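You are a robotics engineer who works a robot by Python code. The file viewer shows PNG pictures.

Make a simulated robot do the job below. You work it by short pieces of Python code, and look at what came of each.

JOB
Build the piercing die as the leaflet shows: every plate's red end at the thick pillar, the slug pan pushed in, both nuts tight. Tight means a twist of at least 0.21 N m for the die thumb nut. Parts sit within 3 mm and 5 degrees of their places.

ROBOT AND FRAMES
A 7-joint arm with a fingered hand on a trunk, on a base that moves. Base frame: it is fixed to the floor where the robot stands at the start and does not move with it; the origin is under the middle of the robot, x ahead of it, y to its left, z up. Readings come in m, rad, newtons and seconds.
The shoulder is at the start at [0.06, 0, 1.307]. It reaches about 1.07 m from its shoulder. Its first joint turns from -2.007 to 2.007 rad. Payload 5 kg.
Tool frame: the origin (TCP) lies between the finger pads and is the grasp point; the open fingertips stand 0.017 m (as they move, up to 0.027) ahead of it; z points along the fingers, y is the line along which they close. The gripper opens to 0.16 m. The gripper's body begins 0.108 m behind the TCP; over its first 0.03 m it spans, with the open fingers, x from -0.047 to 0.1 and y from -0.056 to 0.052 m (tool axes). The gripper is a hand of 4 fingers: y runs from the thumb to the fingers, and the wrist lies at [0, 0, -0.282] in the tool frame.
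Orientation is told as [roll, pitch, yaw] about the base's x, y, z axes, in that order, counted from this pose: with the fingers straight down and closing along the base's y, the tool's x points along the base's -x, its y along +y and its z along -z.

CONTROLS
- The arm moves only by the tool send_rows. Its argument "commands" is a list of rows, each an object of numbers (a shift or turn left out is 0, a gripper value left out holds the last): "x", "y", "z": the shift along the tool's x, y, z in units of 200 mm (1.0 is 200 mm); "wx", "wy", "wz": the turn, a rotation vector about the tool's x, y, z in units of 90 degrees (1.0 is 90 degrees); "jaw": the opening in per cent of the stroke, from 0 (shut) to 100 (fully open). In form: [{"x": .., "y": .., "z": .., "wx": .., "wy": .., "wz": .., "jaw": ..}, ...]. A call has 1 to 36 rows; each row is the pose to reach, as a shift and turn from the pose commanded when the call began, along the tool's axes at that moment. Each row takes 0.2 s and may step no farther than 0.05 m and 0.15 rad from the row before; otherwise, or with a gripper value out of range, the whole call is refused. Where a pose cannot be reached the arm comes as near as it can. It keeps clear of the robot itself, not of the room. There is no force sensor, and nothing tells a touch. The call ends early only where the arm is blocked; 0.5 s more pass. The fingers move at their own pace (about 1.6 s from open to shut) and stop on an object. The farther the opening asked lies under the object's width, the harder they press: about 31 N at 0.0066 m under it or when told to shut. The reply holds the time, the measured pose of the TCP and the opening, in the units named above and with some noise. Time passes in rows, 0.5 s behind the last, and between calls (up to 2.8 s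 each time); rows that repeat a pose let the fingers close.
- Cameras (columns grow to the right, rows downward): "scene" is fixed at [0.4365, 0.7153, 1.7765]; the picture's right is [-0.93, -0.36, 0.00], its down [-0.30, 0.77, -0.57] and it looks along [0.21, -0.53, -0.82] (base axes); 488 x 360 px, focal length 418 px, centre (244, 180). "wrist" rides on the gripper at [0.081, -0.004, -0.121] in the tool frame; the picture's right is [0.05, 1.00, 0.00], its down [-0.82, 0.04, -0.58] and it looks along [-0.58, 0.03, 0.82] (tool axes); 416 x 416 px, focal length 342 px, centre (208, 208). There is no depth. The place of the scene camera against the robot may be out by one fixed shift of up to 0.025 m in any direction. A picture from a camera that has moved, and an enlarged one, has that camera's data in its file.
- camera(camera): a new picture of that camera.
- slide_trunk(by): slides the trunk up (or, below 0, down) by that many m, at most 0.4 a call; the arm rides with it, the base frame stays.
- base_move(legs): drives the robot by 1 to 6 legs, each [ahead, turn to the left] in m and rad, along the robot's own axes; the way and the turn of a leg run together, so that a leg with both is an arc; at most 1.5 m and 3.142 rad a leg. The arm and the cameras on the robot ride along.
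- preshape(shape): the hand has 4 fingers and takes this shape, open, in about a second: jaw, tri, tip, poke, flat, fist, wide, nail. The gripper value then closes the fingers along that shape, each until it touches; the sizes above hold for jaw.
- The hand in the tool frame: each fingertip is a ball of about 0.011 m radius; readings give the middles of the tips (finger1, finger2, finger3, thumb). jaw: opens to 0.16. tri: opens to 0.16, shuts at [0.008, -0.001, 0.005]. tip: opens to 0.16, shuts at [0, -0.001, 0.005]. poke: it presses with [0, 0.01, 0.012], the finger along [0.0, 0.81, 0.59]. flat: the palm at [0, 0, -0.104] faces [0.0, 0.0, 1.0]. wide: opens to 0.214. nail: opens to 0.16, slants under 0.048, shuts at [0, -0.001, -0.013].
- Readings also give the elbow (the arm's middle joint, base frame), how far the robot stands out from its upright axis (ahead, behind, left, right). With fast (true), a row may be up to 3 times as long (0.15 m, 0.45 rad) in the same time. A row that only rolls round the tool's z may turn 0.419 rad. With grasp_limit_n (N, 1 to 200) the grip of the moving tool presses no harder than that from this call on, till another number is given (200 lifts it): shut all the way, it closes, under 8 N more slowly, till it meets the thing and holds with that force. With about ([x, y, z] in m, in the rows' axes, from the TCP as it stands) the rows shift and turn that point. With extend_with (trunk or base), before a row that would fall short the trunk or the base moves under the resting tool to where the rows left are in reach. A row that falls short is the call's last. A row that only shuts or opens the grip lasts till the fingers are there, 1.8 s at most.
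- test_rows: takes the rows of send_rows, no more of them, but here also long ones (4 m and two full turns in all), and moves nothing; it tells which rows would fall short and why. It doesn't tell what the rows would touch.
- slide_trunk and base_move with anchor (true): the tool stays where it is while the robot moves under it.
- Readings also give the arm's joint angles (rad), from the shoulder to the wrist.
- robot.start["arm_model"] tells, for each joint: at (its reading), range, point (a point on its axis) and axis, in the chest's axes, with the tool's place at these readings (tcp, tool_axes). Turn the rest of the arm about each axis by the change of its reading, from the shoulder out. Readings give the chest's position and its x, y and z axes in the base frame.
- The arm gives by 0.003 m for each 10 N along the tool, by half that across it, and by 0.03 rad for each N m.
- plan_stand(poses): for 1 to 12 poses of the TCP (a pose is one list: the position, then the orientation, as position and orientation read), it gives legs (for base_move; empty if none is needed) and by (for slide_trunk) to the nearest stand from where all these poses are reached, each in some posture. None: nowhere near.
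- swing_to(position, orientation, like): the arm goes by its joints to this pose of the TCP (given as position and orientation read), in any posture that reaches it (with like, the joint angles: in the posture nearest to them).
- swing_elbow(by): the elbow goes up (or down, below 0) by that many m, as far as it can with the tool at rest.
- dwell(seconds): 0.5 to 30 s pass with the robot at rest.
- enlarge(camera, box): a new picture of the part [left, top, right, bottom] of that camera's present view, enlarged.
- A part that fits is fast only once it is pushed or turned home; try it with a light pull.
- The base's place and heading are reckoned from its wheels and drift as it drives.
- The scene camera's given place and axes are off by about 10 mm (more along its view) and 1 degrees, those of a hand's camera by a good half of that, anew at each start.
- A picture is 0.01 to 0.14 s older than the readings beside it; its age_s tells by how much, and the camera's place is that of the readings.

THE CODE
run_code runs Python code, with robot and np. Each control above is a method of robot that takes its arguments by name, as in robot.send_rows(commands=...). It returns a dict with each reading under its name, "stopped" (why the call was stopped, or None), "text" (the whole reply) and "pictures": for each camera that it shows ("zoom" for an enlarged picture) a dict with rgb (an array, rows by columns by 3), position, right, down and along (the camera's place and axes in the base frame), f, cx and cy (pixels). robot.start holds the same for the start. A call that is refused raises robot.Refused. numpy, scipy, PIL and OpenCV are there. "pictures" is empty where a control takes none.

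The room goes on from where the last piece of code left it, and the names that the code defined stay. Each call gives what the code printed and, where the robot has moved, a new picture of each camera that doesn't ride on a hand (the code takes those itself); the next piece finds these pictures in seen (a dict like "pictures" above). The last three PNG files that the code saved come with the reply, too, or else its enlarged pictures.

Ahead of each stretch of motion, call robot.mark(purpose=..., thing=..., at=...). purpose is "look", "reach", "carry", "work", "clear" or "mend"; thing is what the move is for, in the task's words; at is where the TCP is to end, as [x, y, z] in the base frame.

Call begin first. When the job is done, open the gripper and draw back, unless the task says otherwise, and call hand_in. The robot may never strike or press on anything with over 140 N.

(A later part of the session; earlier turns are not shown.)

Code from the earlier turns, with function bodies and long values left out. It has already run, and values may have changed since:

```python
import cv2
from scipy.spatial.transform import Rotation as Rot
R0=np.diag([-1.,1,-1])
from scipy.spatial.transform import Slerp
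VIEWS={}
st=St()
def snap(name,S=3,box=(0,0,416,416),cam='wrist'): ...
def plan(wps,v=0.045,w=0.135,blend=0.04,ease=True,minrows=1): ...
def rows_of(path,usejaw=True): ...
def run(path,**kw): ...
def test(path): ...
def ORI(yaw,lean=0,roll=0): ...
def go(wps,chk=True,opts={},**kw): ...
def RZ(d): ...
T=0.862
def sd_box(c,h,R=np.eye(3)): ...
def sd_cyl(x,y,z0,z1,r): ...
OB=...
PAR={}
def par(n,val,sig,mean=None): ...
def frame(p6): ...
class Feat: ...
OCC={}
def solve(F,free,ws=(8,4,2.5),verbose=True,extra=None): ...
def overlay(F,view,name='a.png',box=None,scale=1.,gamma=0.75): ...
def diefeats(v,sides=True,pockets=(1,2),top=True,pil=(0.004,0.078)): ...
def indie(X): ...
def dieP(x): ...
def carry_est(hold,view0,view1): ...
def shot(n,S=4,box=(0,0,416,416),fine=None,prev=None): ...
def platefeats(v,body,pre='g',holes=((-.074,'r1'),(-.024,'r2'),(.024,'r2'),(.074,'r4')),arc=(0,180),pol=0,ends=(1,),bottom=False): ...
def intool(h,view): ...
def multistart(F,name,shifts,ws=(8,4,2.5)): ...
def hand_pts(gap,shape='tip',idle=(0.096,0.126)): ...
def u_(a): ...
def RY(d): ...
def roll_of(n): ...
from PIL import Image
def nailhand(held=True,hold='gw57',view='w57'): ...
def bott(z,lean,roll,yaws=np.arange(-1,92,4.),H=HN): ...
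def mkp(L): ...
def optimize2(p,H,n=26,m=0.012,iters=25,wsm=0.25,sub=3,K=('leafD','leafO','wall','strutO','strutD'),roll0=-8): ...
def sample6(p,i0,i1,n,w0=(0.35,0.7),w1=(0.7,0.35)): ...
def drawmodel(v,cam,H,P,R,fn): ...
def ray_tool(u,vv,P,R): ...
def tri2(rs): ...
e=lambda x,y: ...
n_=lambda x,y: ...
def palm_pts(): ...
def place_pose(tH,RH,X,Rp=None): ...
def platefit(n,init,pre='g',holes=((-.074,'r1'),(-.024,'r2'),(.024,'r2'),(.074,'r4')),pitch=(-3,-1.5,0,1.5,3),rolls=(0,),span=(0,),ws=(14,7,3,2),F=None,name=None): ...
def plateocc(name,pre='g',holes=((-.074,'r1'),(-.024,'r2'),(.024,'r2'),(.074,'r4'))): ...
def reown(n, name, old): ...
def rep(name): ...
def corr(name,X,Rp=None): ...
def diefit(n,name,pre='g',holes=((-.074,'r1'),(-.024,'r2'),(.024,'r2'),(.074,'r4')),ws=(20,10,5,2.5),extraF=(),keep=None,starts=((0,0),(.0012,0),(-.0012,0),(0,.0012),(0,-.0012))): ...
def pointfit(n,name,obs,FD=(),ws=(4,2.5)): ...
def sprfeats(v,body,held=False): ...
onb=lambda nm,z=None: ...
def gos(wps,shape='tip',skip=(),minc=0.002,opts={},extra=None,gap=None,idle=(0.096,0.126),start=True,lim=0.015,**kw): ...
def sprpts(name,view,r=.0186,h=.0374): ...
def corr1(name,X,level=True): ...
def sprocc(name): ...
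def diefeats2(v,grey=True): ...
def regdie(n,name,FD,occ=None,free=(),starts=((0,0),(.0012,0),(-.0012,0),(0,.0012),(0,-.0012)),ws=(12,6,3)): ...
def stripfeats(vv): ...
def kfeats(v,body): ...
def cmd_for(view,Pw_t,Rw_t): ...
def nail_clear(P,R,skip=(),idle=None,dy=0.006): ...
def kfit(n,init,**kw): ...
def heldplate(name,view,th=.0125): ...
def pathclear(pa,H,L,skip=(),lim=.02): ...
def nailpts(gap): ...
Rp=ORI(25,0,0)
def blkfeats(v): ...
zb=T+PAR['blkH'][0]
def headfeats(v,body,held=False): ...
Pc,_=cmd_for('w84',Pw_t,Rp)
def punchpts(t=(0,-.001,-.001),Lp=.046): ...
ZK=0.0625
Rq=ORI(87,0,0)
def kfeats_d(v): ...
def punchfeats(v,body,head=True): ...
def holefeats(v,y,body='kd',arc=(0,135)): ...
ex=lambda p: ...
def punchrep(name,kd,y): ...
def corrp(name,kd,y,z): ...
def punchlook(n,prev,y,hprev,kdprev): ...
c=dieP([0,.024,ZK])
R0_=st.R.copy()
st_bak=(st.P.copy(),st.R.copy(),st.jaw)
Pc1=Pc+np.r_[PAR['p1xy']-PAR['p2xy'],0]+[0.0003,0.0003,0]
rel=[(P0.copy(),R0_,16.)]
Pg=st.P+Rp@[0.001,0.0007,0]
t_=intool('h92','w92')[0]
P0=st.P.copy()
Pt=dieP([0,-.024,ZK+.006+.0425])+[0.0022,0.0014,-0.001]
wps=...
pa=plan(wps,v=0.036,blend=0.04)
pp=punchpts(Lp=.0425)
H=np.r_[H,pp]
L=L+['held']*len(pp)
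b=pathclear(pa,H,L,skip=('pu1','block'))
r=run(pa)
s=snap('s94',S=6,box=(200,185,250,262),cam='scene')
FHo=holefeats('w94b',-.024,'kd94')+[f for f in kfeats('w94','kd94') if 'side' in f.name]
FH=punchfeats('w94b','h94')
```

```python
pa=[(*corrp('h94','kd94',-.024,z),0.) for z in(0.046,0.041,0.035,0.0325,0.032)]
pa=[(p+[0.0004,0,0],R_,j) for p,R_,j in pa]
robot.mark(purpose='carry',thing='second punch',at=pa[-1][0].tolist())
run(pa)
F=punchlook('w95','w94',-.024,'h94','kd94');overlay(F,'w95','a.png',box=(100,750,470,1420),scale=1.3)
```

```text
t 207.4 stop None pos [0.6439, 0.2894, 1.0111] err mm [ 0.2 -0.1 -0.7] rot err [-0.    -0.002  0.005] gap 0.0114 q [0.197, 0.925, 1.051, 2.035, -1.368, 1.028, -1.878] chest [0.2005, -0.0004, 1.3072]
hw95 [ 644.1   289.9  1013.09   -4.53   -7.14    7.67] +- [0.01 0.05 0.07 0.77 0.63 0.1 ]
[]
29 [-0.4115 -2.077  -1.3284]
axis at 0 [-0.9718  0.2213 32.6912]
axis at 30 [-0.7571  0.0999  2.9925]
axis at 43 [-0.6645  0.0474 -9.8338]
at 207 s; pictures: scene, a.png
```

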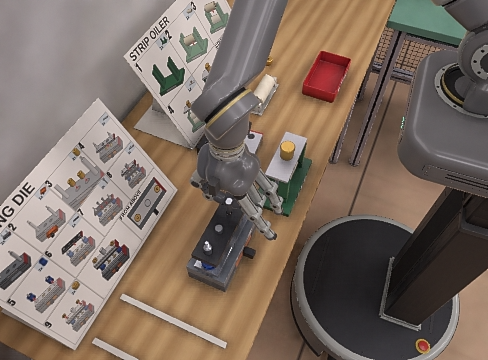

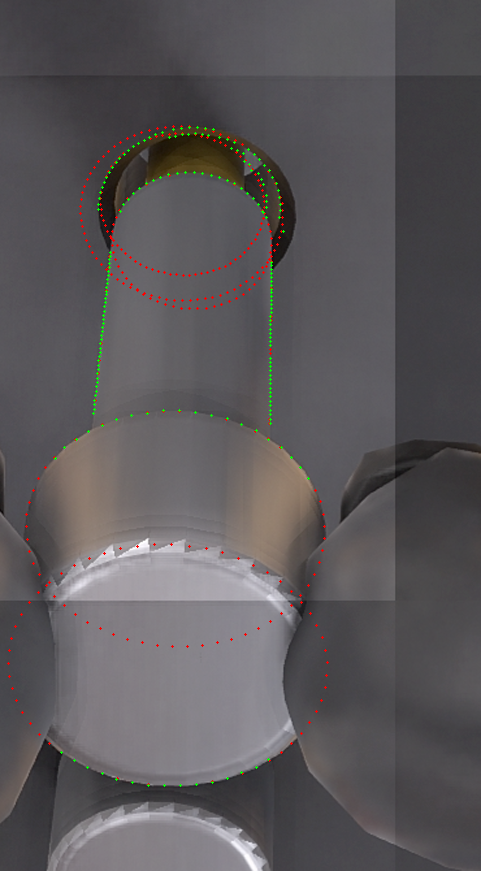

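```python
P0=st.P.copy()+[-0.0001,-0.0001,0]
pa=[(P0-[0,0,d],st.R,0.) for d in(0.003,0.007,0.013,0.020,0.026,0.0305,0.0328)]
robot.mark(purpose='carry',thing='second punch',at=pa[-1][0].tolist())
run(pa)
v=shot('w96',S=4,prev='w95',box=(90,100,320,360));OCC['w96']={}
par('hw96',carry_est('hw95','w95','w96'),[.002,.002,.002,.02,.02,1e-4]);FH=punchfeats('w96','hw96')[:2];solve(FH,['hw96'],ws=(10,5,3,2))
print(intool('hw96','w96')[0]*1000,indie(PAR['hw96'][:3])*1000)
overlay(FH,'w96','a.png',scale=.9)
# the top plate, from pictures already taken
print([k for k in VIEWS][:120])
```

```text
t 209.0 stop None pos [0.6438, 0.2884, 0.9808] err mm [ 0.2 -1.   1.8] rot err [-0.    -0.002  0.005] gap 0.0114 q [0.169, 0.983, 1.004, 2.028, -1.433, 0.993, -1.824] chest [0.2006, -0.0005, 1.3073]
hw96 [642.66 289.34 982.64  10.22  -4.22   8.82] +- [ 0.07  0.11  0.1  13.95 15.82  0.1 ]
[]
[-0.6277 -1.9579 -1.3014] [ -0.4177 -23.3153  65.6837]
['w0', 'w1', 'w2', 's2', 's0', 'w3', 'w4', 'w5', 'w6', 's6', 'w7', 'w8', 's8', 'w8b', 's9', 'w9', 's10', 'w10', 's11', 'w11', 's12', 'w12', 'w13', 's14', 'w14', 'w15', 'w16', 'w16b', 'w17', 'w17b', 'w18', 'w18b', 'w19', 'w20', 'w21', 'w21b', 'w22', 'w22b', 'w23', 'w23b', 'w24', 's24', 'w25', 'w26', 'w27', 'w28', 'w29', 'w30', 'w31', 'w32', 'w33', 'w34', 's34', 'w34b', 'w35', 's35', 'w35b', 'w36', 'w37', 'w38', 'w39', 'w40', 'w41', 's41', 'w41b', 'w42', 'w43', 's43', 'w44', 'w45', 'w46', 'w47', 'w48', 'n42', 'n37', 'n33', 'w50', 'w51', 'w52', 'w52b', 'w52c', 's52', 'w53', 'w54', 'w55', 'w56', 's56', 'w57', 'w58', 's58', 'w59', 'w60', 'w61', 'w62', 'w63', 'w63b', 's63', 'w64', 'w65', 'w66', 'w67', 'w68', 'w69', 'w70', 'w71', 'w72', 'w73', 'w74', 'w75', 'w76', 'w77', 'w78', 'w79', 'w80', 'w81', 'w82', 'w83', 's83', 's83b', 'w84']
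at 209 s; pictures: scene, a.png
```

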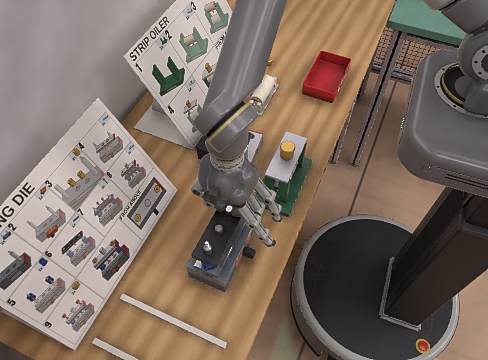

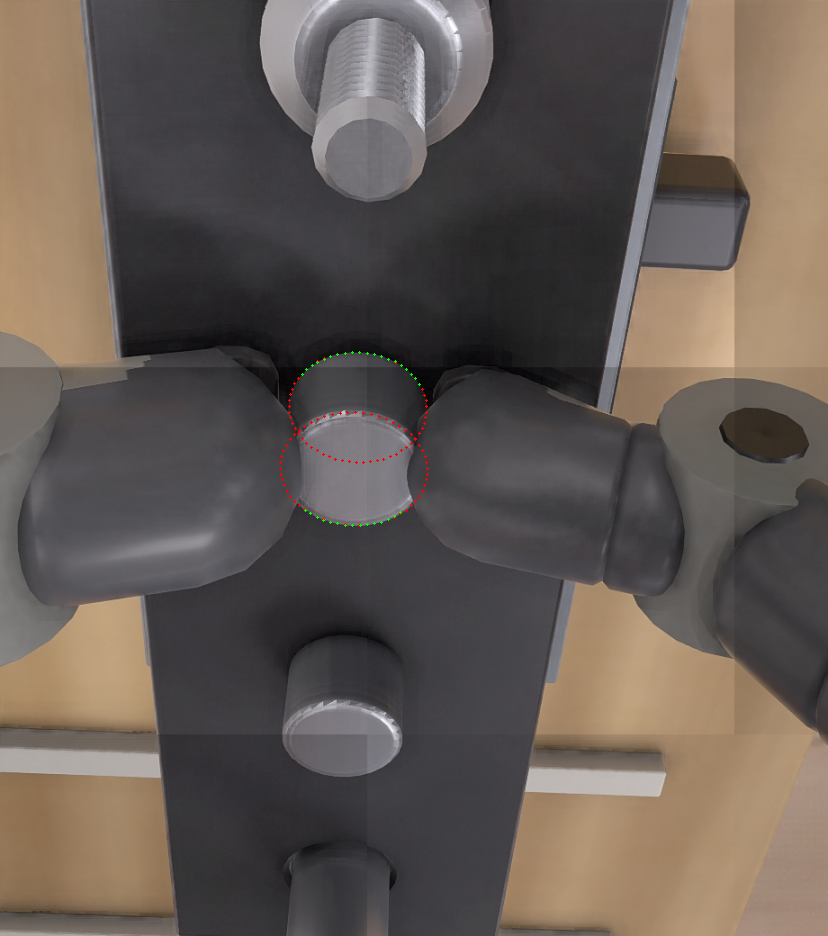

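```python
c=dieP([0,-.024,ZK]);OB['pu1']=sd_cyl(c[0],c[1],c[2],c[2]+.012,.008)
for kk in['oiler','oilbase','oilknob','top','shank']:
    cl=dict(zip(OB[kk].__code__.co_freevars,[x.cell_contents for x in OB[kk].__closure__]));print(kk,{a:(np.round(b,4) if np.ndim(b)<2 else Rot.from_matrix(b).as_euler('xyz',degrees=True)[2].round(1)) for a,b in cl.items()})
P0=st.P.copy();R0_=st.R.copy();st_bak=(st.P.copy(),st.R.copy(),st.jaw)
Rtp=ORI(91.8,0,0);Pv=np.array([0.706,0.0705,1.04])
rel=[(P0.copy(),R0_,16.)];st.jaw=16.
pa=plan([(P0+[0,0,0.025],R0_,18),(P0+[0.008,-0.006,0.075],ORI(87.5,0,0),30),(np.array([0.69,0.17,1.065]),ORI(90,0,0),70),(Pv,Rtp,95)],v=0.038,blend=0.04)
st.P,st.R,st.jaw=st_bak;pa=rel+pa
b=clear2(pa[3:],'tip',('black','pu1'),0.025,None,None,False,(0.11,0.126));print(b,len(pa));test(pa)
print(clear2([(Pv,Rtp,100)],'jaw',(),0.04,None,None,False,(0.11,0.126)))
Pg=np.array([0.6995,0.0705,0.8805]);print(clear2([(Pg,Rtp,42)],'jaw',('top',),0.04,None,None,False,(0.11,0.126)))
print(robot.test_rows(commands=rows_of(pa+[(Pg,Rtp,42)]))['text'])
```

```text
oiler {'R': np.float64(-3.0), 'c': array([0.578, 0.098, 0.915]), 'h': array([0.03 , 0.075, 0.052])}
oilbase {'R': np.float64(-3.0), 'c': array([0.577, 0.098, 0.868]), 'h': array([0.049, 0.087, 0.007])}
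oilknob {'r': np.float64(0.017), 'x': np.float64(0.578), 'y': np.float64(0.098), 'z0': np.float64(0.96), 'z1': np.float64(1.0)}
top {'R': np.float64(1.6), 'c': array([0.6997, 0.0705, 0.8725]), 'h': array([0.029, 0.098, 0.011])}
shank {'r': np.float64(0.014), 'x': np.float64(0.6997), 'y': np.float64(0.0705), 'z0': np.float64(0.88), 'z1': np.float64(0.914)}
{} 11
every row is in reach
fingertips at the last pose, as now bent (base frame): [[0.611, 0.036, 1.037], [0.691, 0.069, 1.052], [0.602, 0.096, 1.039], [0.725, 0.07, 1.055]]
{'oilknob': (0.0283, 'f3', 1)}
{'table': (0.0008, 'th', 1), 'oiler': (0.0156, 'f3', 0), 'oilbase': (0.0134, 'f3', 0), 'oilknob': (0.0349, 'f3', 0), 'shank': (0.0183, 'f2', 0), 'block': (0.0033, 'th', 1)}
every row is in reach
fingertips at the last pose, as now bent (base frame): [[0.604, 0.037, 0.878], [0.684, 0.069, 0.893], [0.595, 0.096, 0.879], [0.718, 0.07, 0.896]]
at 209 s; pictures: scene
```

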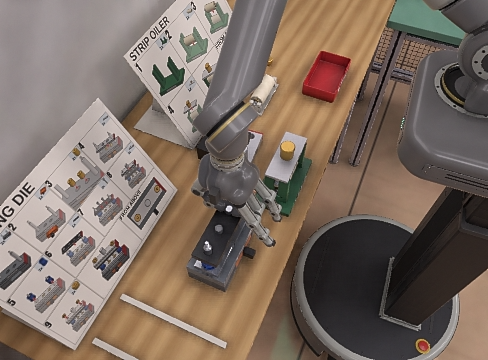

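```python
robot.mark(purpose='reach',thing='top plate',at=Pg.tolist())
run(pa)
r=robot.preshape(shape='jaw');st.jaw=100.;st.r=r;print(r['position'],r['fingertips'])
v=shot('w97',S=4,prev='w63')
Image.fromarray(v['rgb']).resize((1040,1040),Image.LANCZOS).save('w.png')
s=snap('s97',S=6,box=(175,120,285,295),cam='scene')
Image.fromarray(s['rgb']).save('s.png')
```

```text
t 212.5 stop None pos [0.7051, 0.0679, 1.0388] err mm [-0.9 -2.6 -1.2] rot err [ 0.002 -0.001 -0.002] gap 0.1469 q [0.749, 0.833, 1.101, 2.121, -1.3, 1.028, -2.461] chest [0.1983, 0.0005, 1.308]
[0.7053, 0.0681, 1.0388] [[0.0297, 0.0923, 0.0059], [-0.0002, 0.0901, 0.006], [-0.0302, 0.0889, 0.0092], [-0.0009, -0.0926, 0.0038]]
at 213 s; pictures: scene, w.png, s.png
```

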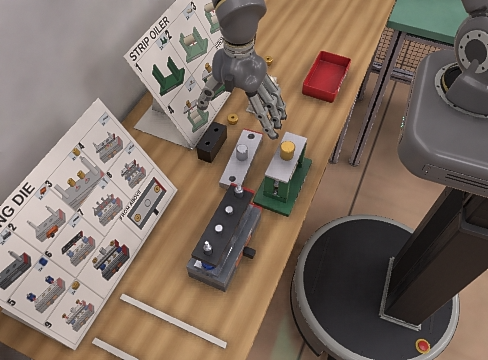

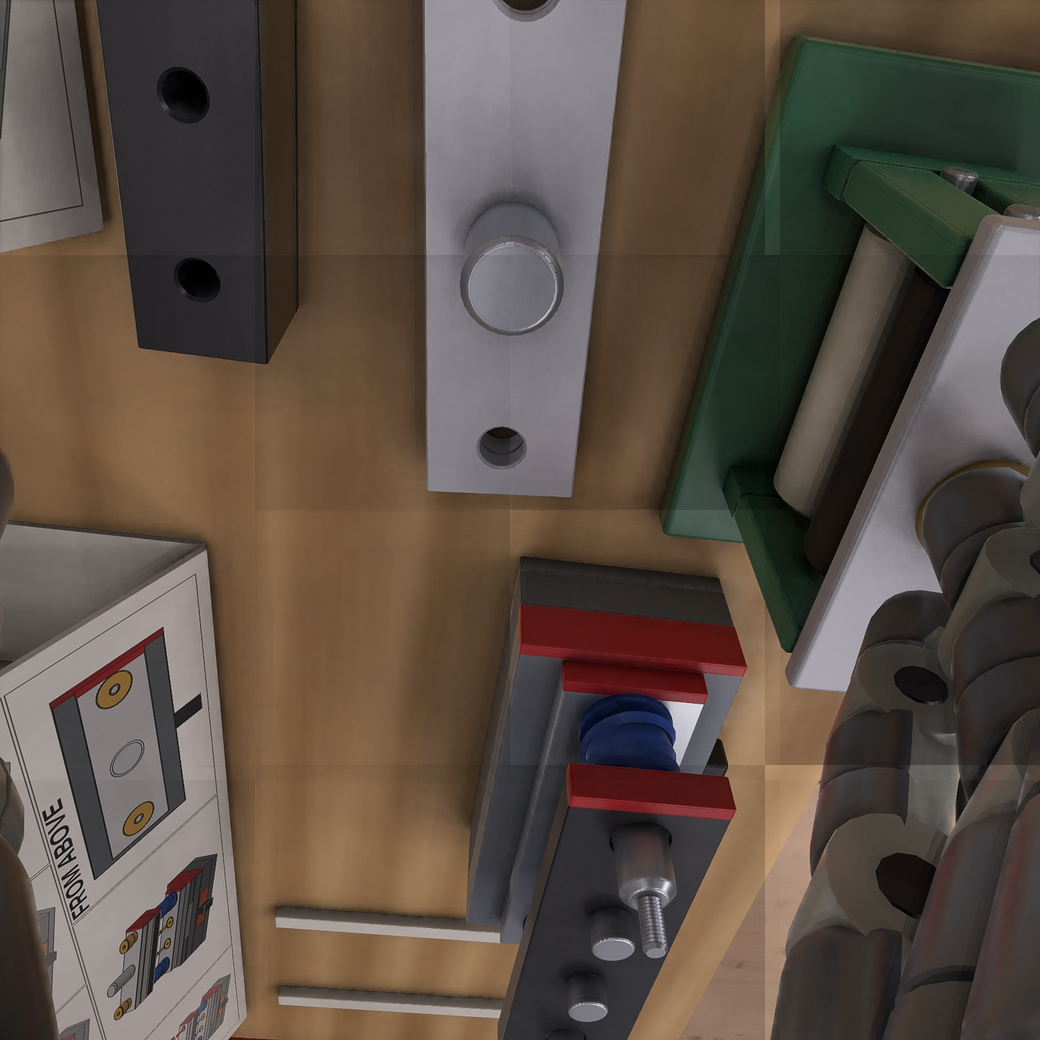

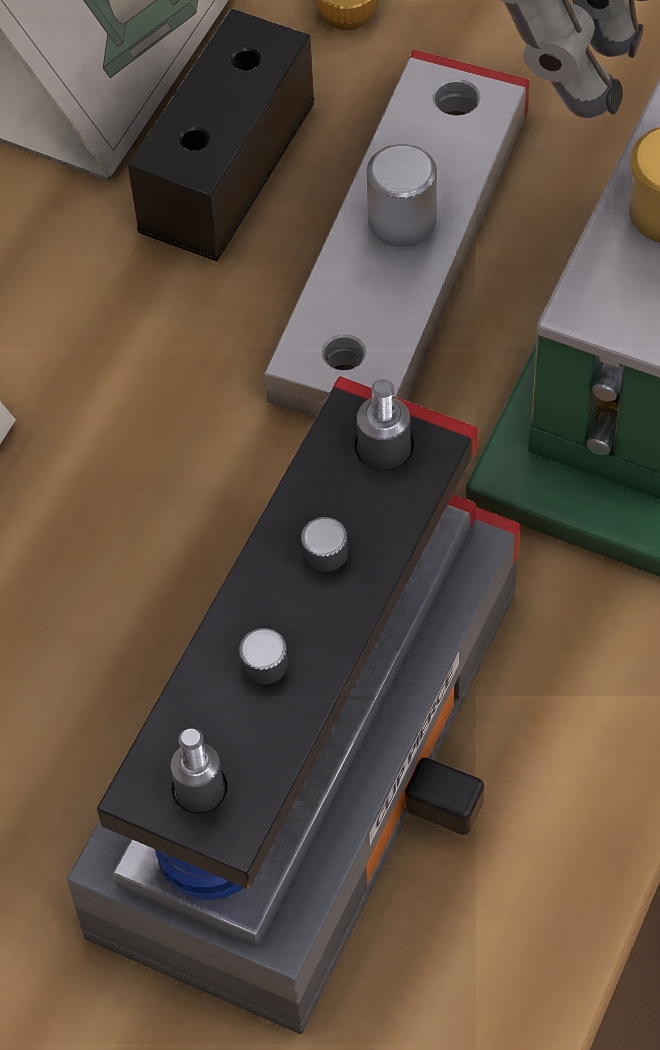

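```python
for k_,v_,s_ in[('tW',.0278,.001),('tL',.0945,.001),('tT',.022,.003),('tch',.0012,.0002),('tr1',.0098,.0007),('tr4',.0083,.0007),('tSr',.015,.002),('tSh',.033,.005)]: par(k_,v_,s_)
TH=((-.074,'r1'),(.074,'r4'))
par('t0',[0.6995,0.0703,T+.022,0,0,0.030],[.004,.004,.003,1e-4,1e-4,.03])
def tfeats(v,body,shank=True,held=False):
    F=platefeats(v,body,'t',holes=TH,arc=(0,100))
    for y,rn in TH: F.append(Feat(v,body,'c',lambda p,y=y,rn=rn:([0,y,0],p['t'+rn][0]+p['tch'][0]-.0001),arc=(0,180),name='plate cham',n=60,thr=1.))
    if shank:
        F.append(Feat(v,body,'c',lambda p:([0,0,0],p['tSr'][0]),arc=(0,70),name='shank foot',n=80,occ=False))
        F.append(Feat(v,body,'c',lambda p:([0,0,p['tSh'][0]-.0015],p['tSr'][0]),arc=(105,180),name='shank top',n=80,occ=False))
    return F
FD=[f for f in diefeats('w97',pockets=(),pil=(0.066,0.078),sides=False) if f.name in('stud1','pil1','topx1')]+[Feat('w97','die','l',lambda p:([-.04,p['redy'][0],0],[-.03,p['redy'][0],0]),name='x',n=10),Feat('w97','die','l',lambda p:([.03,p['redy'][0],0],[.043,p['redy'][0],0]),name='x',n=12),Feat('w97','die','l',lambda p:([-.04,-p['L'][0],-p['H'][0]],[.04,-p['L'][0],-p['H'][0]]),name='x',n=30),Feat('w97','die','l',lambda p:([p['W'][0],-.095,-p['H'][0]],[p['W'][0],.09,-p['H'][0]]),name='x',n=30)]
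regdie('w97',None,FD,{'black':OB['black']})
FT=tfeats('w97','t0');OCC['w97']={}
solve([f for f in FT if 'shank' not in f.name],['t0'],ws=(16,8,4));solve(FT,['t0','tSr','tSh'],ws=(16,8,4))
VIEWS['s97']['shot']='s97';par('own_s97',PAR['own_s94'].copy(),np.r_[[.002]*3,[1e-5]*3]);OCC['s97']={}
FS2=tfeats('s97','t0')+[Feat('s97','t0','l',lambda p:([-p['tW'][0],-.08,-p['tT'][0]],[-p['tW'][0],.07,-p['tT'][0]]),name='foot'),Feat('s97','t0','l',lambda p:([.005,p['tL'][0],-p['tT'][0]],[.026,p['tL'][0],-p['tT'][0]]),name='foot')]
solve([f for f in FS2 if f.name.startswith('plate')],['own_s97'],ws=(8,4,2))
solve(FT+FS2,['t0','tSr','tSh','tT','tW','tL','tr1','tr4','own_s97'],ws=(6,4,2.5))
overlay(FT+FD,'w97','w.png',box=(600,0,1300,1600),scale=.8);overlay(FS2,'s97','s.png',box=(230,30,560,440),scale=2.5)
```

```text
own_w97 [-0.89 -1.63 -0.41  1.96 -2.89  1.56] +- [0.19 0.55 0.33 1.81 0.45 0.55]
[('w97', 'x', 30, 1.1)]
inliers 125
t0 [700.12  69.72 883.76   0.    -0.    35.2 ] +- [0.03 0.04 0.1  0.1  0.1  0.44]
[]
t0 [700.12  69.73 883.77  -0.    -0.    35.21] +- [0.02 0.04 0.1  0.1  0.1  0.44]
tSr [14.31] +- [0.05]
tSh [36.33] +- [0.21]
[]
own_s97 [ 0.72 -1.42 -1.81  0.   -0.   -0.  ] +- [0.16 0.37 0.55 0.01 0.01 0.01]
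[]
t0 [699.96  70.63 882.19  -0.01   0.    34.29] +- [0.02 0.08 0.17 0.1  0.1  0.34]
tSr [14.69] +- [0.04]
tSh [34.83] +- [0.14]
tT [21.61] +- [0.18]
tW [27.79] +- [0.03]
tL [94.67] +- [0.06]
tr1 [9.09] +- [0.06]
tr4 [8.28] +- [0.02]
own_s97 [-0.31  1.42 -0.27  0.    0.   -0.  ] +- [0.19 0.47 0.59 0.01 0.01 0.01]
[('w97', 'plate side1', 36, 1.2), ('s97', 'plate cham', 60, 0.8), ('s97', 'plate cham', 60, 0.7)]
at 213 s; pictures: w.png, s.png
```

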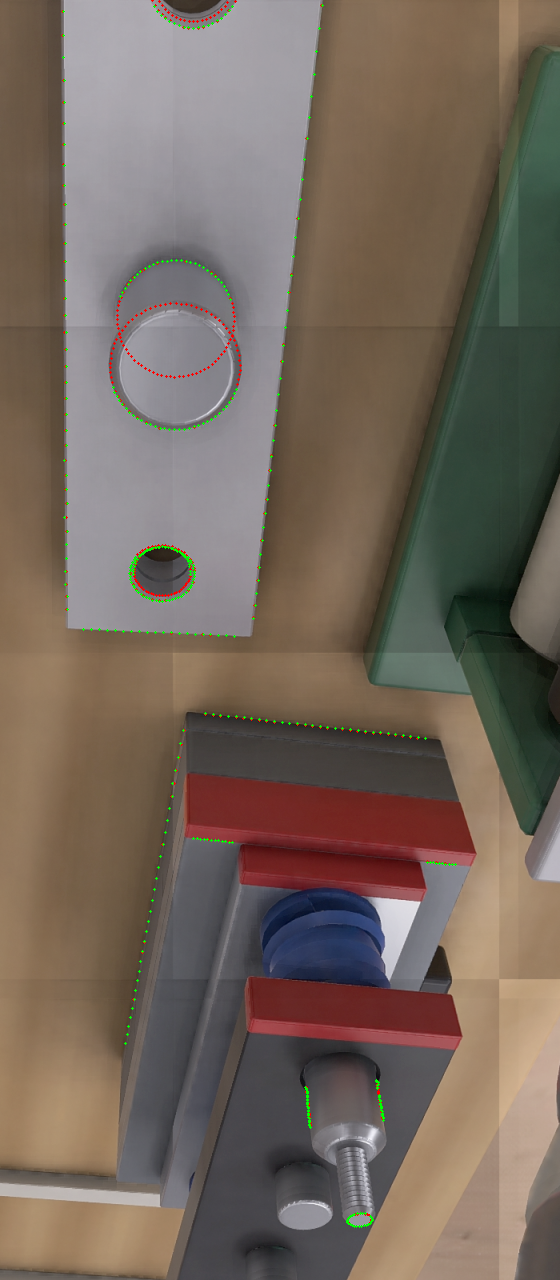

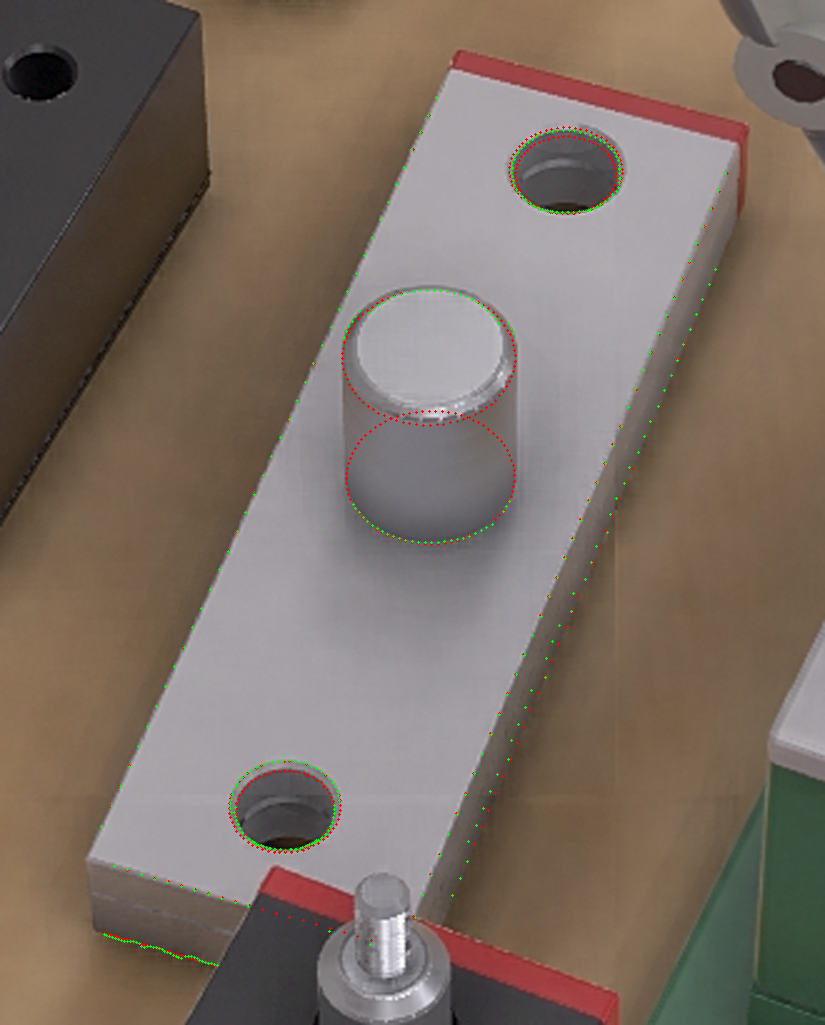

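```python
par('tr1',.0098,.0003);par('tSr',.0145,.0005);par('tSh',.0355,.001);PAR['t0'][:3]=[0.7001,0.0701,0.8832]
o,R=frame(PAR['t0']);OB['top']=sd_box(o-[0,0,.0107],[.0278,.0946,.0107],R);OB['shank']=sd_cyl(o[0],o[1],o[2],o[2]+.0355,.0145)
Rtp=ORI(91.96,0,0);Pw_t=np.r_[o[:2],0.8815]+R@[0,0.0005,0]-Rtp@[0,-.001,0]
Pc,_=cmd_for('w97',Pw_t,Rtp);print(Pc,Pw_t);Pc=np.array([0.7008,0.0725,0.8805])
zs=[1.032,1.015,0.992,0.966,0.942,0.922,0.909,0.905];js=[85,70,56,46,42,41,41,41]
pa=[(np.r_[Pc[:2]+(st.P[:2]-Pc[:2])*max(0,(z-.96)/.08),z],Rtp,float(j)) for z,j in zip(zs,js)]
print(clear2(pa,'jaw',(),0.02,None,None,True,(0.126,)));test(pa)
robot.mark(purpose='reach',thing='top plate',at=Pc.tolist())
run(pa);print(st.r['fingertips'])
v=shot('w98',S=3,prev='w97')
def tfit(n,init,**kw): return platefit(n,init,pre='t',holes=TH,F=tfeats(n,'t'+n),**kw)
F=tfit('w98',PAR['t0'].copy(),pitch=(0,),span=(-.002,-.001,0,.001,.002),ws=(20,10,5,2.5))
overlay(F,'w98','w.png',scale=.8)
```

```text
[0.7006 0.0746 0.8827] [0.6991 0.0706 0.8815]
{'shank': (0.0156, 'f2', 8), 'oiler': (0.017, 'f3', 7), 'block': (0.0113, 'th', 8), 'top': (0.0094, 'f3', 8)}
every row is in reach
fingertips at the last pose, as now bent (base frame): [[0.61, 0.038, 0.899], [0.611, 0.068, 0.899], [0.611, 0.098, 0.897], [0.793, 0.075, 0.901]]
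t 215.5 stop None pos [0.7004, 0.0712, 0.9069] err mm [-0.4 -1.3  1.9] rot err [ 0.001 -0.001  0.003] gap 0.0695 q [0.574, 1.054, 0.841, 2.082, -1.567, 0.845, -2.194] chest [0.2003, -0.0013, 1.3072]
[[0.0297, 0.0434, 0.0059], [0.0005, 0.0424, 0.0062], [-0.0299, 0.0428, 0.0059], [-0.0003, -0.0505, 0.0049]]
210 in tool [ 1.19  0.26 22.25] [ -0.24  -0.25 -90.24] | in die [  69.1  -239.23  -32.11] [-0.03 -0.45  5.12]
at 215 s; pictures: scene, w.png
```

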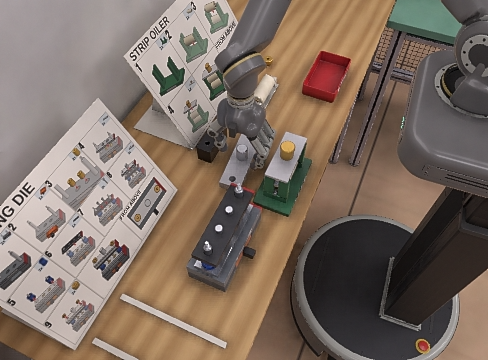

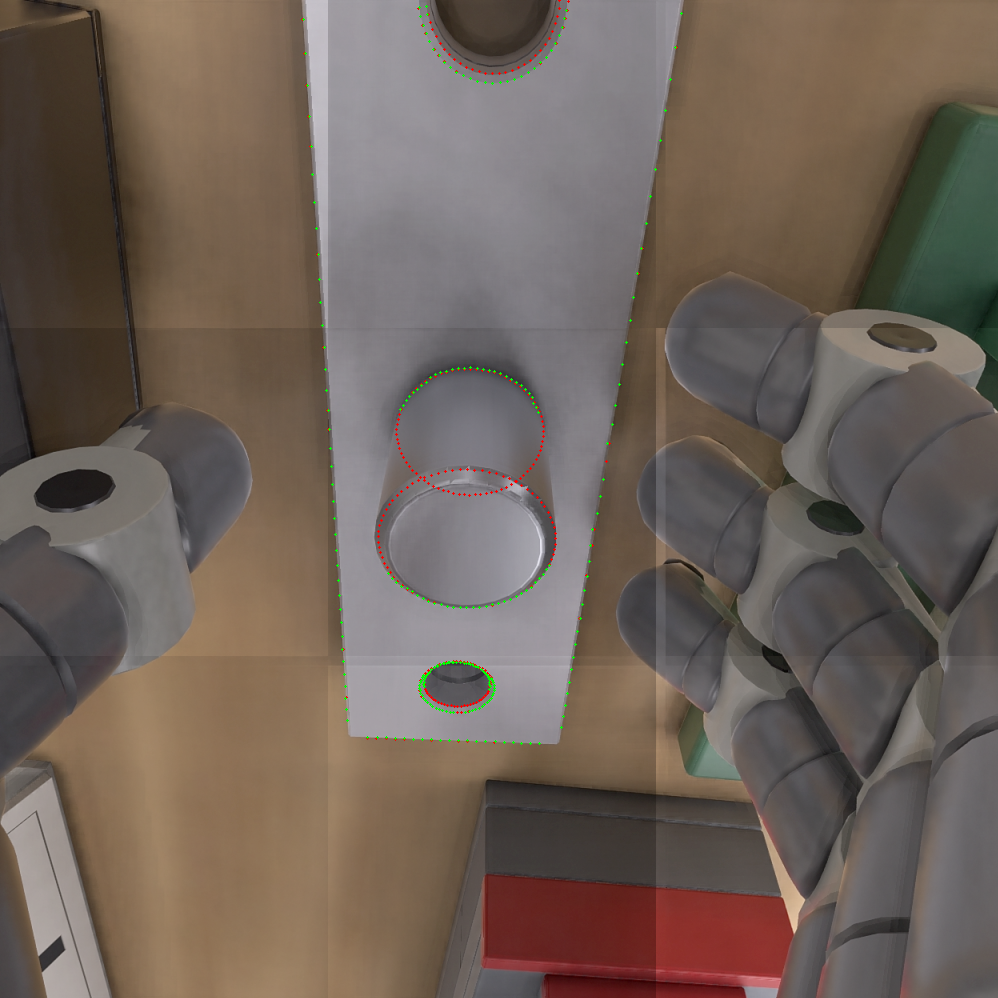

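```python
Pg=st.P+Rtp@[0.0008,0.0008,0.0245];print(Pg)
pa=[(np.r_[Pg[:2],Pg[2]+d],Rtp,40.) for d in(0.019,0.011,0.005,0.001,0)]
run(pa);print(st.r['fingertips'])
r=run([(st.P,Rtp,0.)],grasp_limit_n=200);print(r['fingertips'])
pa=[(Pg+[0,0,d],Rtp,0.) for d in(0.0,0.002,0.006,0.012,0.018,0.021)]
robot.mark(purpose='carry',thing='top plate',at=pa[-1][0].tolist())
r=run(pa);print(r['fingertips'])
v=shot('w99',S=3,prev='w98')
ini=PAR['tw98'].copy();ini[2]+=0.020
F=tfit('w99',ini,pitch=(-1,0,1),rolls=(-3,0,3),span=(0,),ws=(20,10,5,2.5))
overlay(F,'w99','w.png',scale=.8)
```

```text
[0.7    0.0717 0.8805]
t 216.8 stop None pos [0.6986, 0.0715, 0.8795] err mm [-1.4 -0.2 -1. ] rot err [0.001 0.001 0.003] gap 0.0638 q [0.545, 1.096, 0.796, 2.061, -1.611, 0.815, -2.152] chest [0.2004, -0.0014, 1.3072]
[[0.0297, 0.0434, 0.0059], [0.0005, 0.0424, 0.0062], [-0.0299, 0.0428, 0.0059], [0.0002, -0.0448, 0.0039]]
t 218.1 stop None pos [0.6986, 0.0715, 0.8791] err mm [-1.4 -0.2 -1.4] rot err [0.003 0.003 0.003] gap 0.0511 q [0.543, 1.098, 0.796, 2.059, -1.609, 0.815, -2.154] chest [0.2004, -0.0014, 1.3072]
[[0.03, 0.0373, 0.0063], [-0.0001, 0.0358, 0.0061], [-0.0299, 0.0363, 0.0061], [0.0003, -0.037, 0.0043]]
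t 219.6 stop None pos [0.6996, 0.0708, 0.9022] err mm [-0.4 -0.9  0.7] rot err [0.002 0.001 0.003] gap 0.0511 q [0.574, 1.056, 0.838, 2.084, -1.573, 0.841, -2.189] chest [0.2001, -0.0003, 1.3061]
[[0.03, 0.0373, 0.0063], [-0.0001, 0.0358, 0.0061], [-0.0299, 0.0363, 0.0061], [0.0003, -0.037, 0.0043]]
184 in tool [ 1.02 -0.59 -2.39] [ -0.12  -0.77 -90.22] | in die [  68.53 -241.96  -12.13] [ 0.05 -0.93  5.18]
at 220 s; pictures: scene, w.png
```

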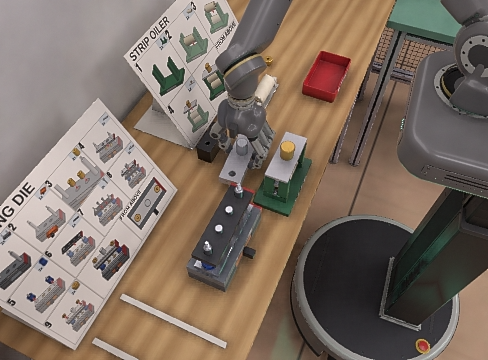

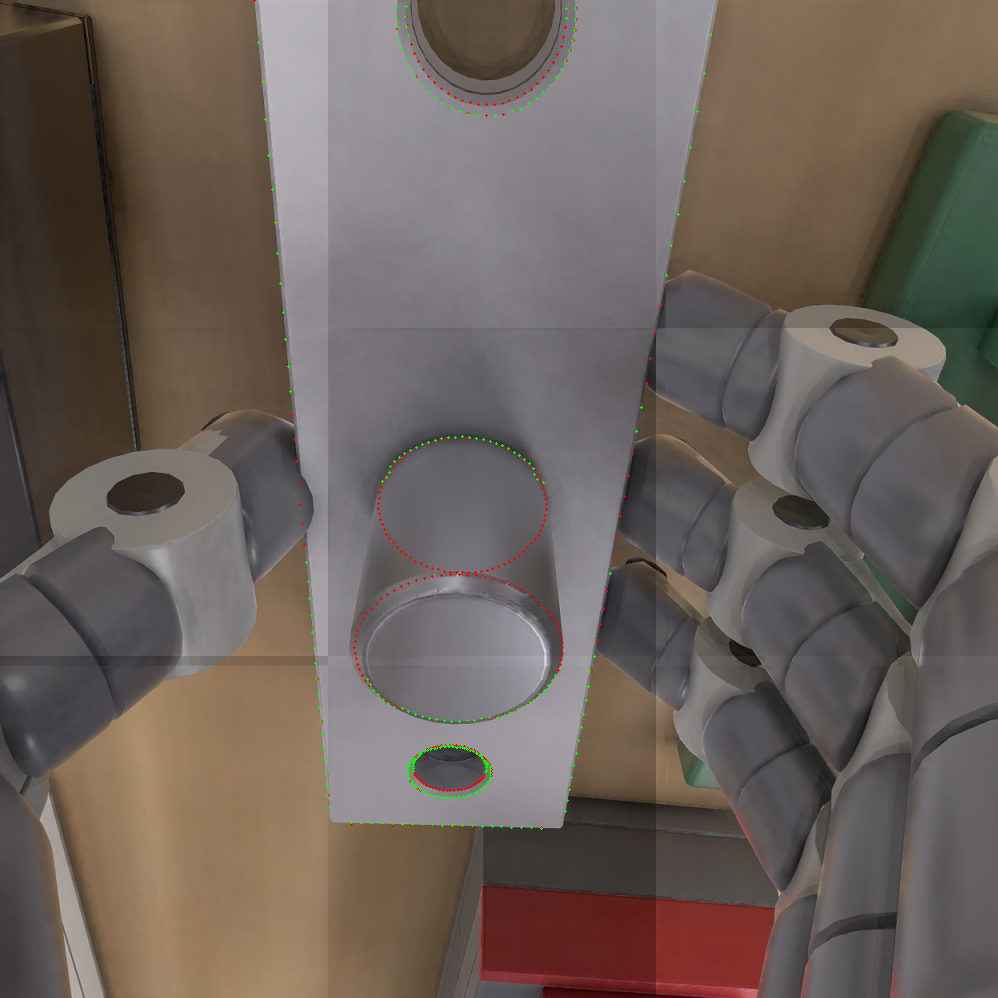

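```python
Pt,Rt=corr('tw99',[0,0,.1028+.0215+.010]);Pt=Pt+[0.0018,0.0,0.0];print(Pt,Rot.from_matrix(Rt@R0.T).as_euler('xyz',degrees=True))
P0=st.P.copy();sl=Slerp([0,1],Rot.from_matrix([st.R,Rt]))
wps=[(P0+[0.002,0,0.07],sl(.1).as_matrix(),0),(np.array([0.695,0.085,1.06]),sl(.4).as_matrix(),0),(Pt+[0.008,-0.045,0.016],Rt,0),(Pt,Rt,0)]
pa=plan(wps,v=0.03,blend=0.045)
H,L=hand_pts(.052,'jaw');t_,R_=intool('tw99','w99');pp=np.array([[x,y,z] for y in np.linspace(-.0885,.0885,20) for x in(-.022,0,.022) for z in(-.006,-.0155)]);hp=np.c_[t_+pp@R_.T,np.full(len(pp),.006)];H=np.r_[H,hp];L=L+['held']*len(hp)
b=pathclear(pa,H,L,skip=('top','shank','table'));print(b,len(pa));test(pa)
assert min(x[0] for x in b.values())>0.003
robot.mark(purpose='carry',thing='top plate',at=Pt.tolist())
run(pa);print(st.r['fingertips'])
v=shot('w100',S=4,prev='w81',box=(80,0,340,390))
F=tfit('w100',carry_est('tw99','w99','w100'),pitch=(-1,0,1),rolls=(-2,0,2),span=(0,),ws=(16,8,4,2.5))
FD=[f for f in diefeats('w100',pockets=(),pil=None,sides=False) if f.name in('stud1','stud2','topx-1','topx1')]
overlay(F+FD,'w100','w.png',scale=.85)
```

```text
[0.6465 0.3169 1.0479] [ 0.9272  0.0498 86.7781]
{'oiler': (0.0161, 'f3', 0.3), 'stud1': (0.0095, 'held', 16), 'stud2': (0.0091, 'held', 16)} 16
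every row is in reach
fingertips at the last pose, as now bent (base frame): [[0.607, 0.288, 1.043], [0.61, 0.318, 1.043], [0.612, 0.348, 1.043], [0.683, 0.314, 1.044]]
t 223.4 stop None pos [0.6473, 0.3147, 1.0484] err mm [ 0.8 -2.2  0.5] rot err [0.    0.003 0.004] gap 0.0511 q [0.159, 0.901, 1.101, 1.948, -1.297, 1.15, -1.967] chest [0.2002, -0.0002, 1.3068]
[[0.03, 0.0373, 0.0063], [-0.0001, 0.0358, 0.0061], [-0.0299, 0.0363, 0.0061], [0.0003, -0.037, 0.0043]]
171 in tool [ 0.99 -0.79 -2.11] [ -0.12   0.35 -90.21] | in die [  0.98   2.14 133.58] [-0.16  1.12 -0.2 ]
at 223 s; pictures: scene, w.png
```

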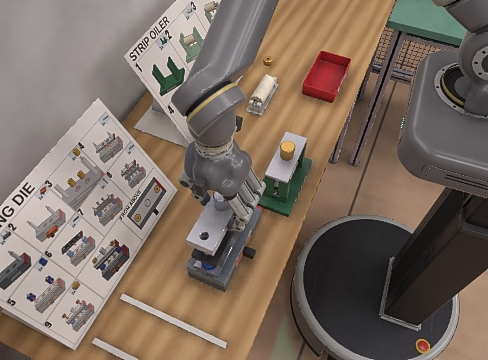

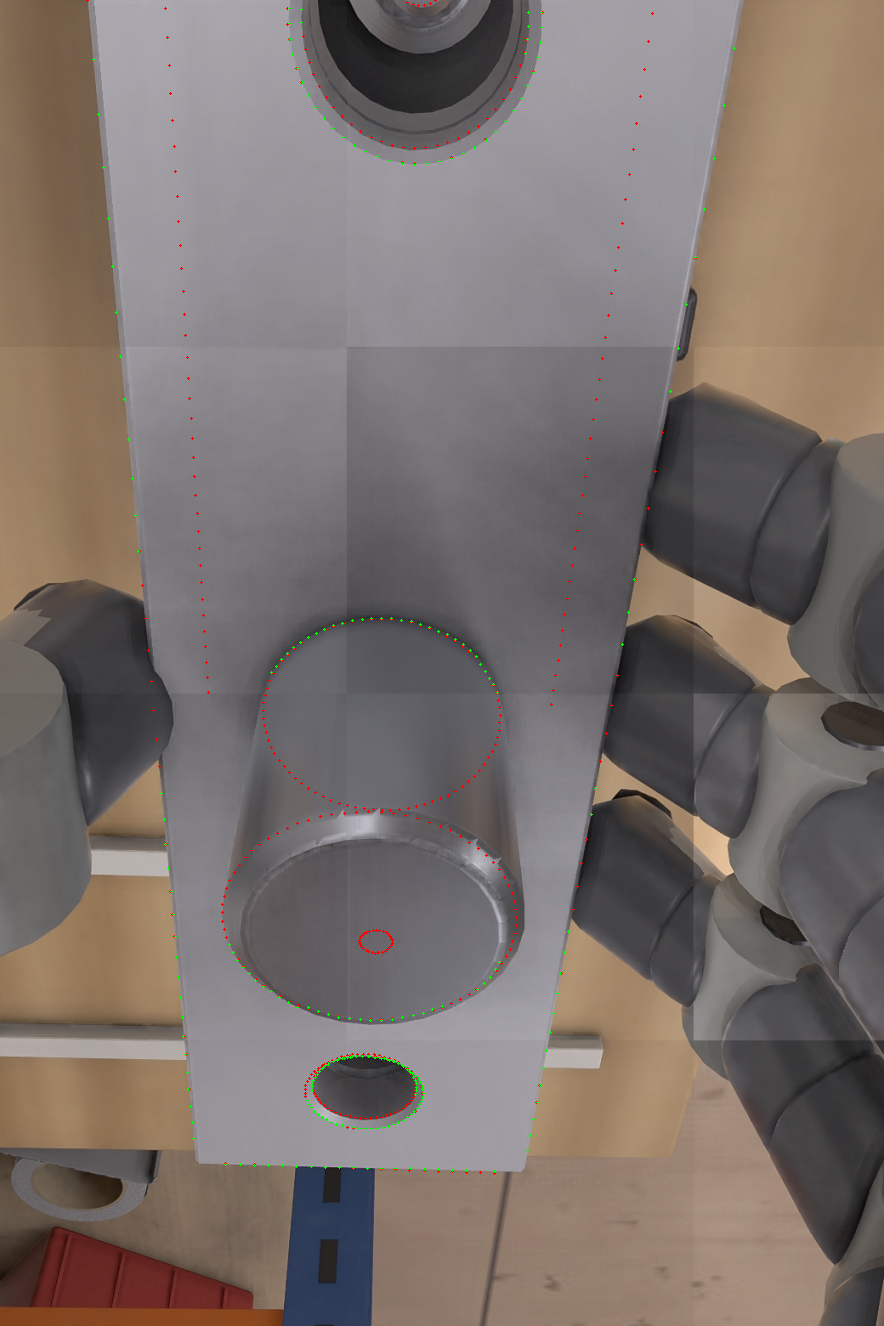

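```python
o,R=frame(PAR['tw100']);PAR['tw100'][3:]=Rot.from_matrix(R@Rot.from_euler('y',-0.4,degrees=True).as_matrix()).as_rotvec()
P1,R1=corr('tw100',[0,0,0.1028+0.0215+0.003]);P2,R2=corr('tw100',[0,0,0.085+0.0215+0.0015])
print(P1,P2,Rot.from_matrix(R2@R0.T).as_euler('xyz',degrees=True))
robot.mark(purpose='carry',thing='top plate',at=P2.tolist())
go([(P1,R1,0),(P2,R2,0)],v=0.008,blend=0.003)
v=shot('w101',S=4,prev='w100',box=(80,0,340,390))
F=tfit('w101',carry_est('tw100','w100','w101'),pitch=(-.5,.5),rolls=(-1,0,1),span=(0,),ws=(12,6,3,2))
FD=[f for f in diefeats('w101',pockets=(),pil=None,sides=False) if f.name in('stud1','stud2')]
overlay(F+FD,'w101','w.png',scale=.85)
im=VIEWS['w101']['rgb']
a=cv2.resize(im[0:140,400:570],None,fx=5,fy=5,interpolation=cv2.INTER_CUBIC);b=cv2.resize(im[1210:1350,345:515],None,fx=5,fy=5,interpolation=cv2.INTER_CUBIC)
Image.fromarray((255*(np.concatenate([a,b],1)/255.)**.7).astype(np.uint8)).save('a.png')
```

```text
[0.6455 0.3148 1.0416] [0.6455 0.3148 1.0223] [ 0.208  -0.1067 86.9741]
t 224.9 stop None pos [0.6458, 0.3134, 1.0227] err mm [ 0.3 -1.4  0.4] rot err [ 0.003  0.    -0.001] gap 0.051 q [0.14, 0.927, 1.058, 1.972, -1.337, 1.087, -1.902] chest [0.2003, -0.0003, 1.3068]
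176 in tool [ 0.99 -0.78 -2.09] [ -0.13   0.36 -90.21] | in die [ -0.03  -0.64 108.21] [ 0.25  0.46 -0.22]
at 225 s; pictures: scene, w.png, a.png
```

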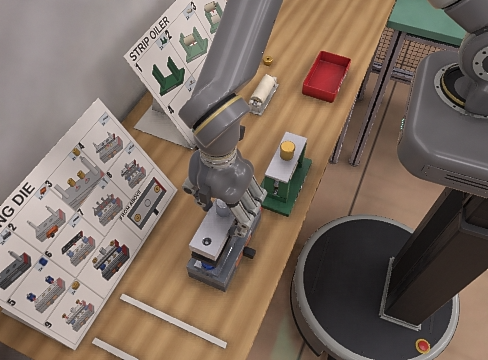

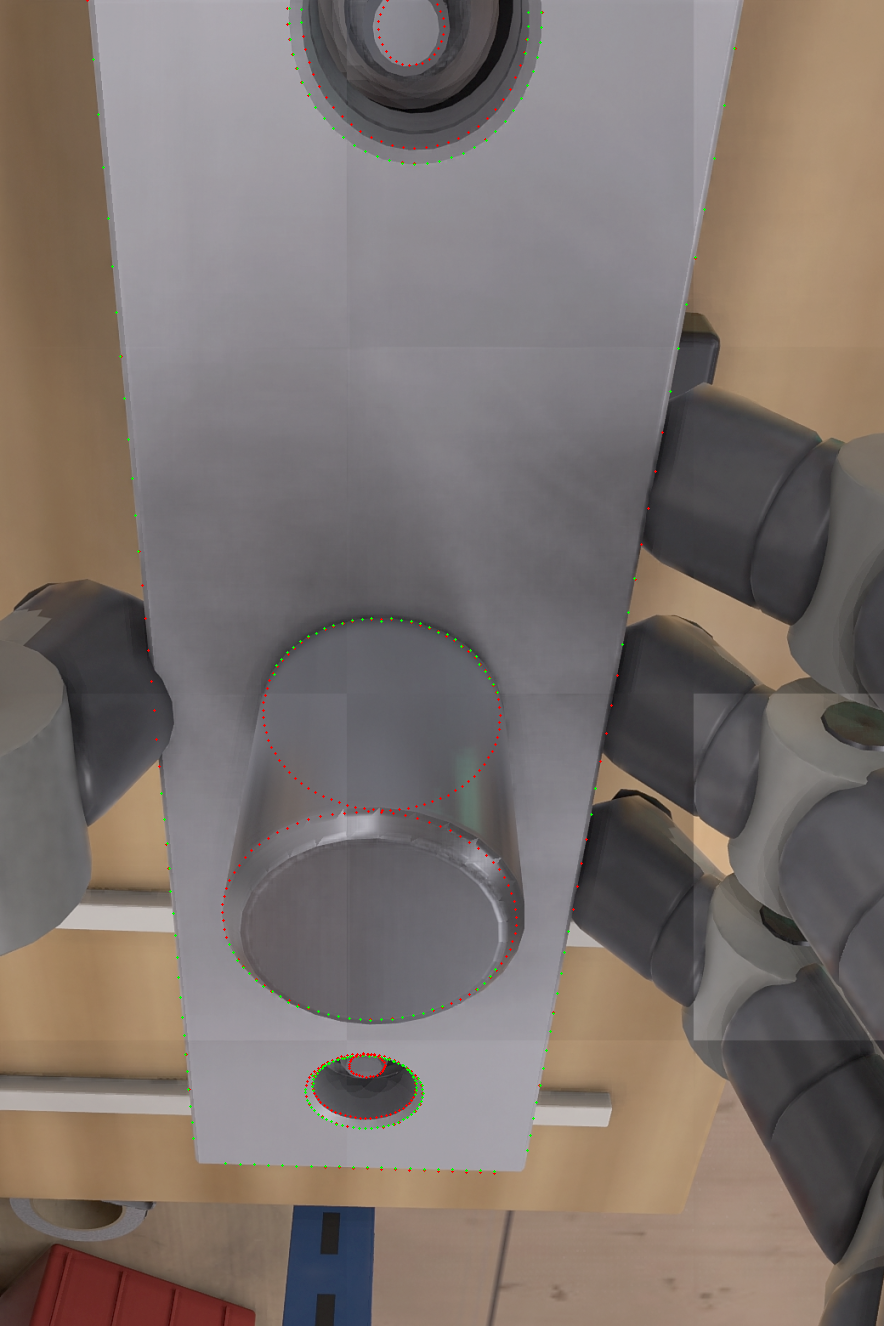

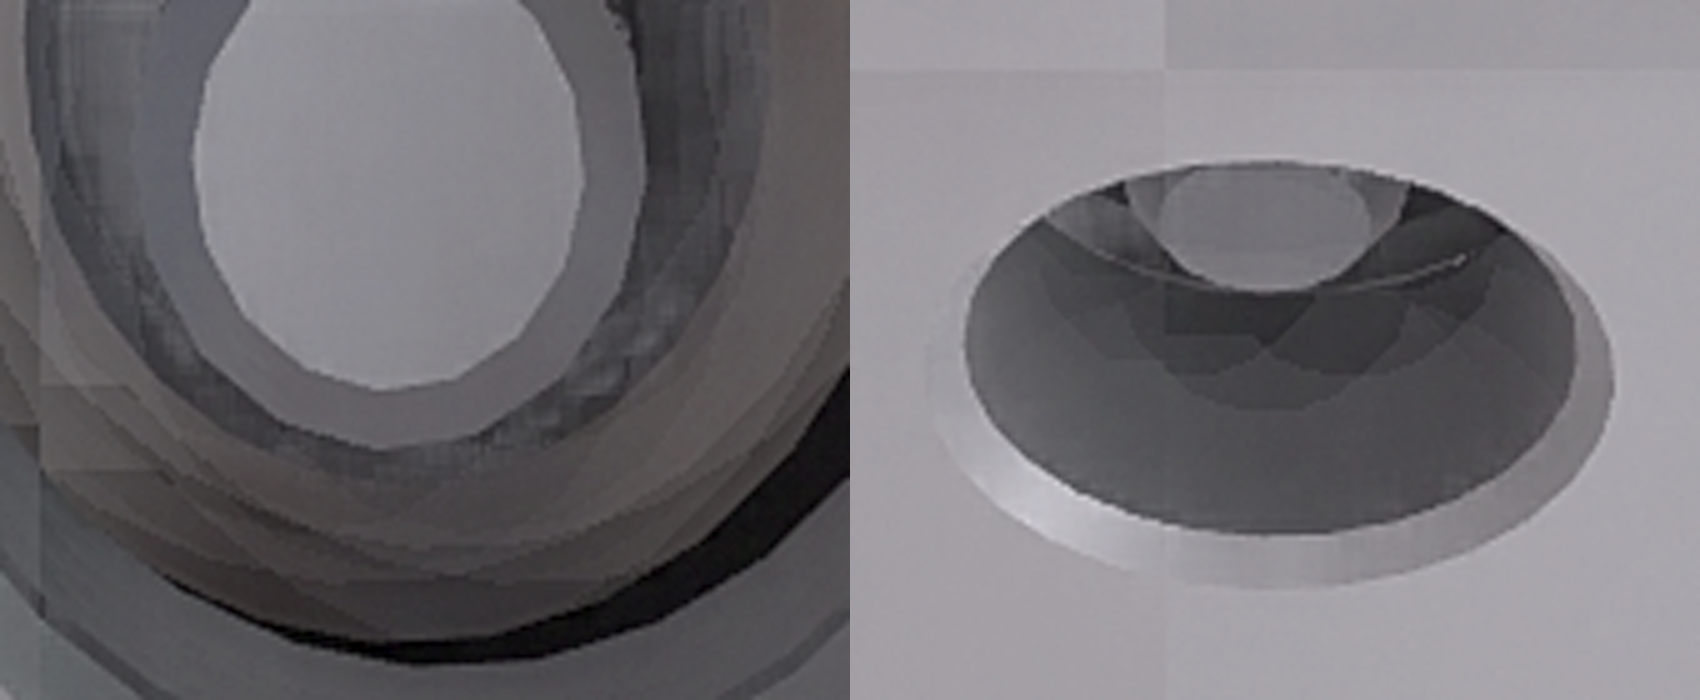

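```python
pointfit('w101','tw101',[([0,-.074,.1028],np.array([400+389/5,163/5]),.7),([0,.074,.1028],np.array([345+(1267-850)/5,1210+221/5]),1.)])
ztop=0.0633+0.0215
zs=[0.106,0.1025,0.098,0.093,0.089,0.086,ztop-0.001]
pa=[(*corr('tw101',[0,0,z]),0.) for z in zs];test(pa)
robot.mark(purpose='carry',thing='top plate',at=pa[-1][0].tolist())
run(pa);print(st.r['fingertips'])
v=shot('w102',S=4,prev='w101',box=(60,0,360,416))
F=tfit('w102',carry_est('tw101','w101','w102'),pitch=(-.5,.5),rolls=(-1,0,1),span=(0,),ws=(12,6,3,2))
FD=[f for f in diefeats('w102',pockets=(),pil=None,sides=False) if f.name in('stud1','stud2')]
overlay(F+FD,'w102','w.png',scale=.75)
s=snap('s102',S=6,box=(180,205,262,292),cam='scene')
Image.fromarray((255*(cv2.resize(s['rgb'],None,fx=2,fy=2,interpolation=cv2.INTER_CUBIC)/255.)**.75).astype(np.uint8)).save('s.png')
```

```text
[-0.  -0.   0.1  0. ]
tw101 in die [ -0.49  -0.68 108.19] [ 0.25  0.46 -0.22]
every row is in reach
fingertips at the last pose, as now bent (base frame): [[0.607, 0.286, 0.992], [0.61, 0.316, 0.992], [0.611, 0.346, 0.992], [0.683, 0.313, 0.995]]
t 226.7 stop None pos [0.6464, 0.3134, 1.0018] err mm [ 0.4 -2.1  3.8] rot err [ 0.    -0.002  0.002] gap 0.0479 q [0.105, 0.956, 1.012, 1.965, -1.374, 1.054, -1.868] chest [0.1999, -0.0007, 1.307]
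[[0.0297, 0.034, 0.0047], [0.0003, 0.0345, 0.0067], [-0.0298, 0.0335, 0.0051], [-0.0006, -0.0331, 0.0035]]
165 in tool [ 1.4  -0.55 -1.63] [  0.03  -0.18 -90.45] | in die [ 0.39  0.57 86.61] [ 0.15 -0.77 -0.12]
at 227 s; pictures: scene, w.png, s.png
```

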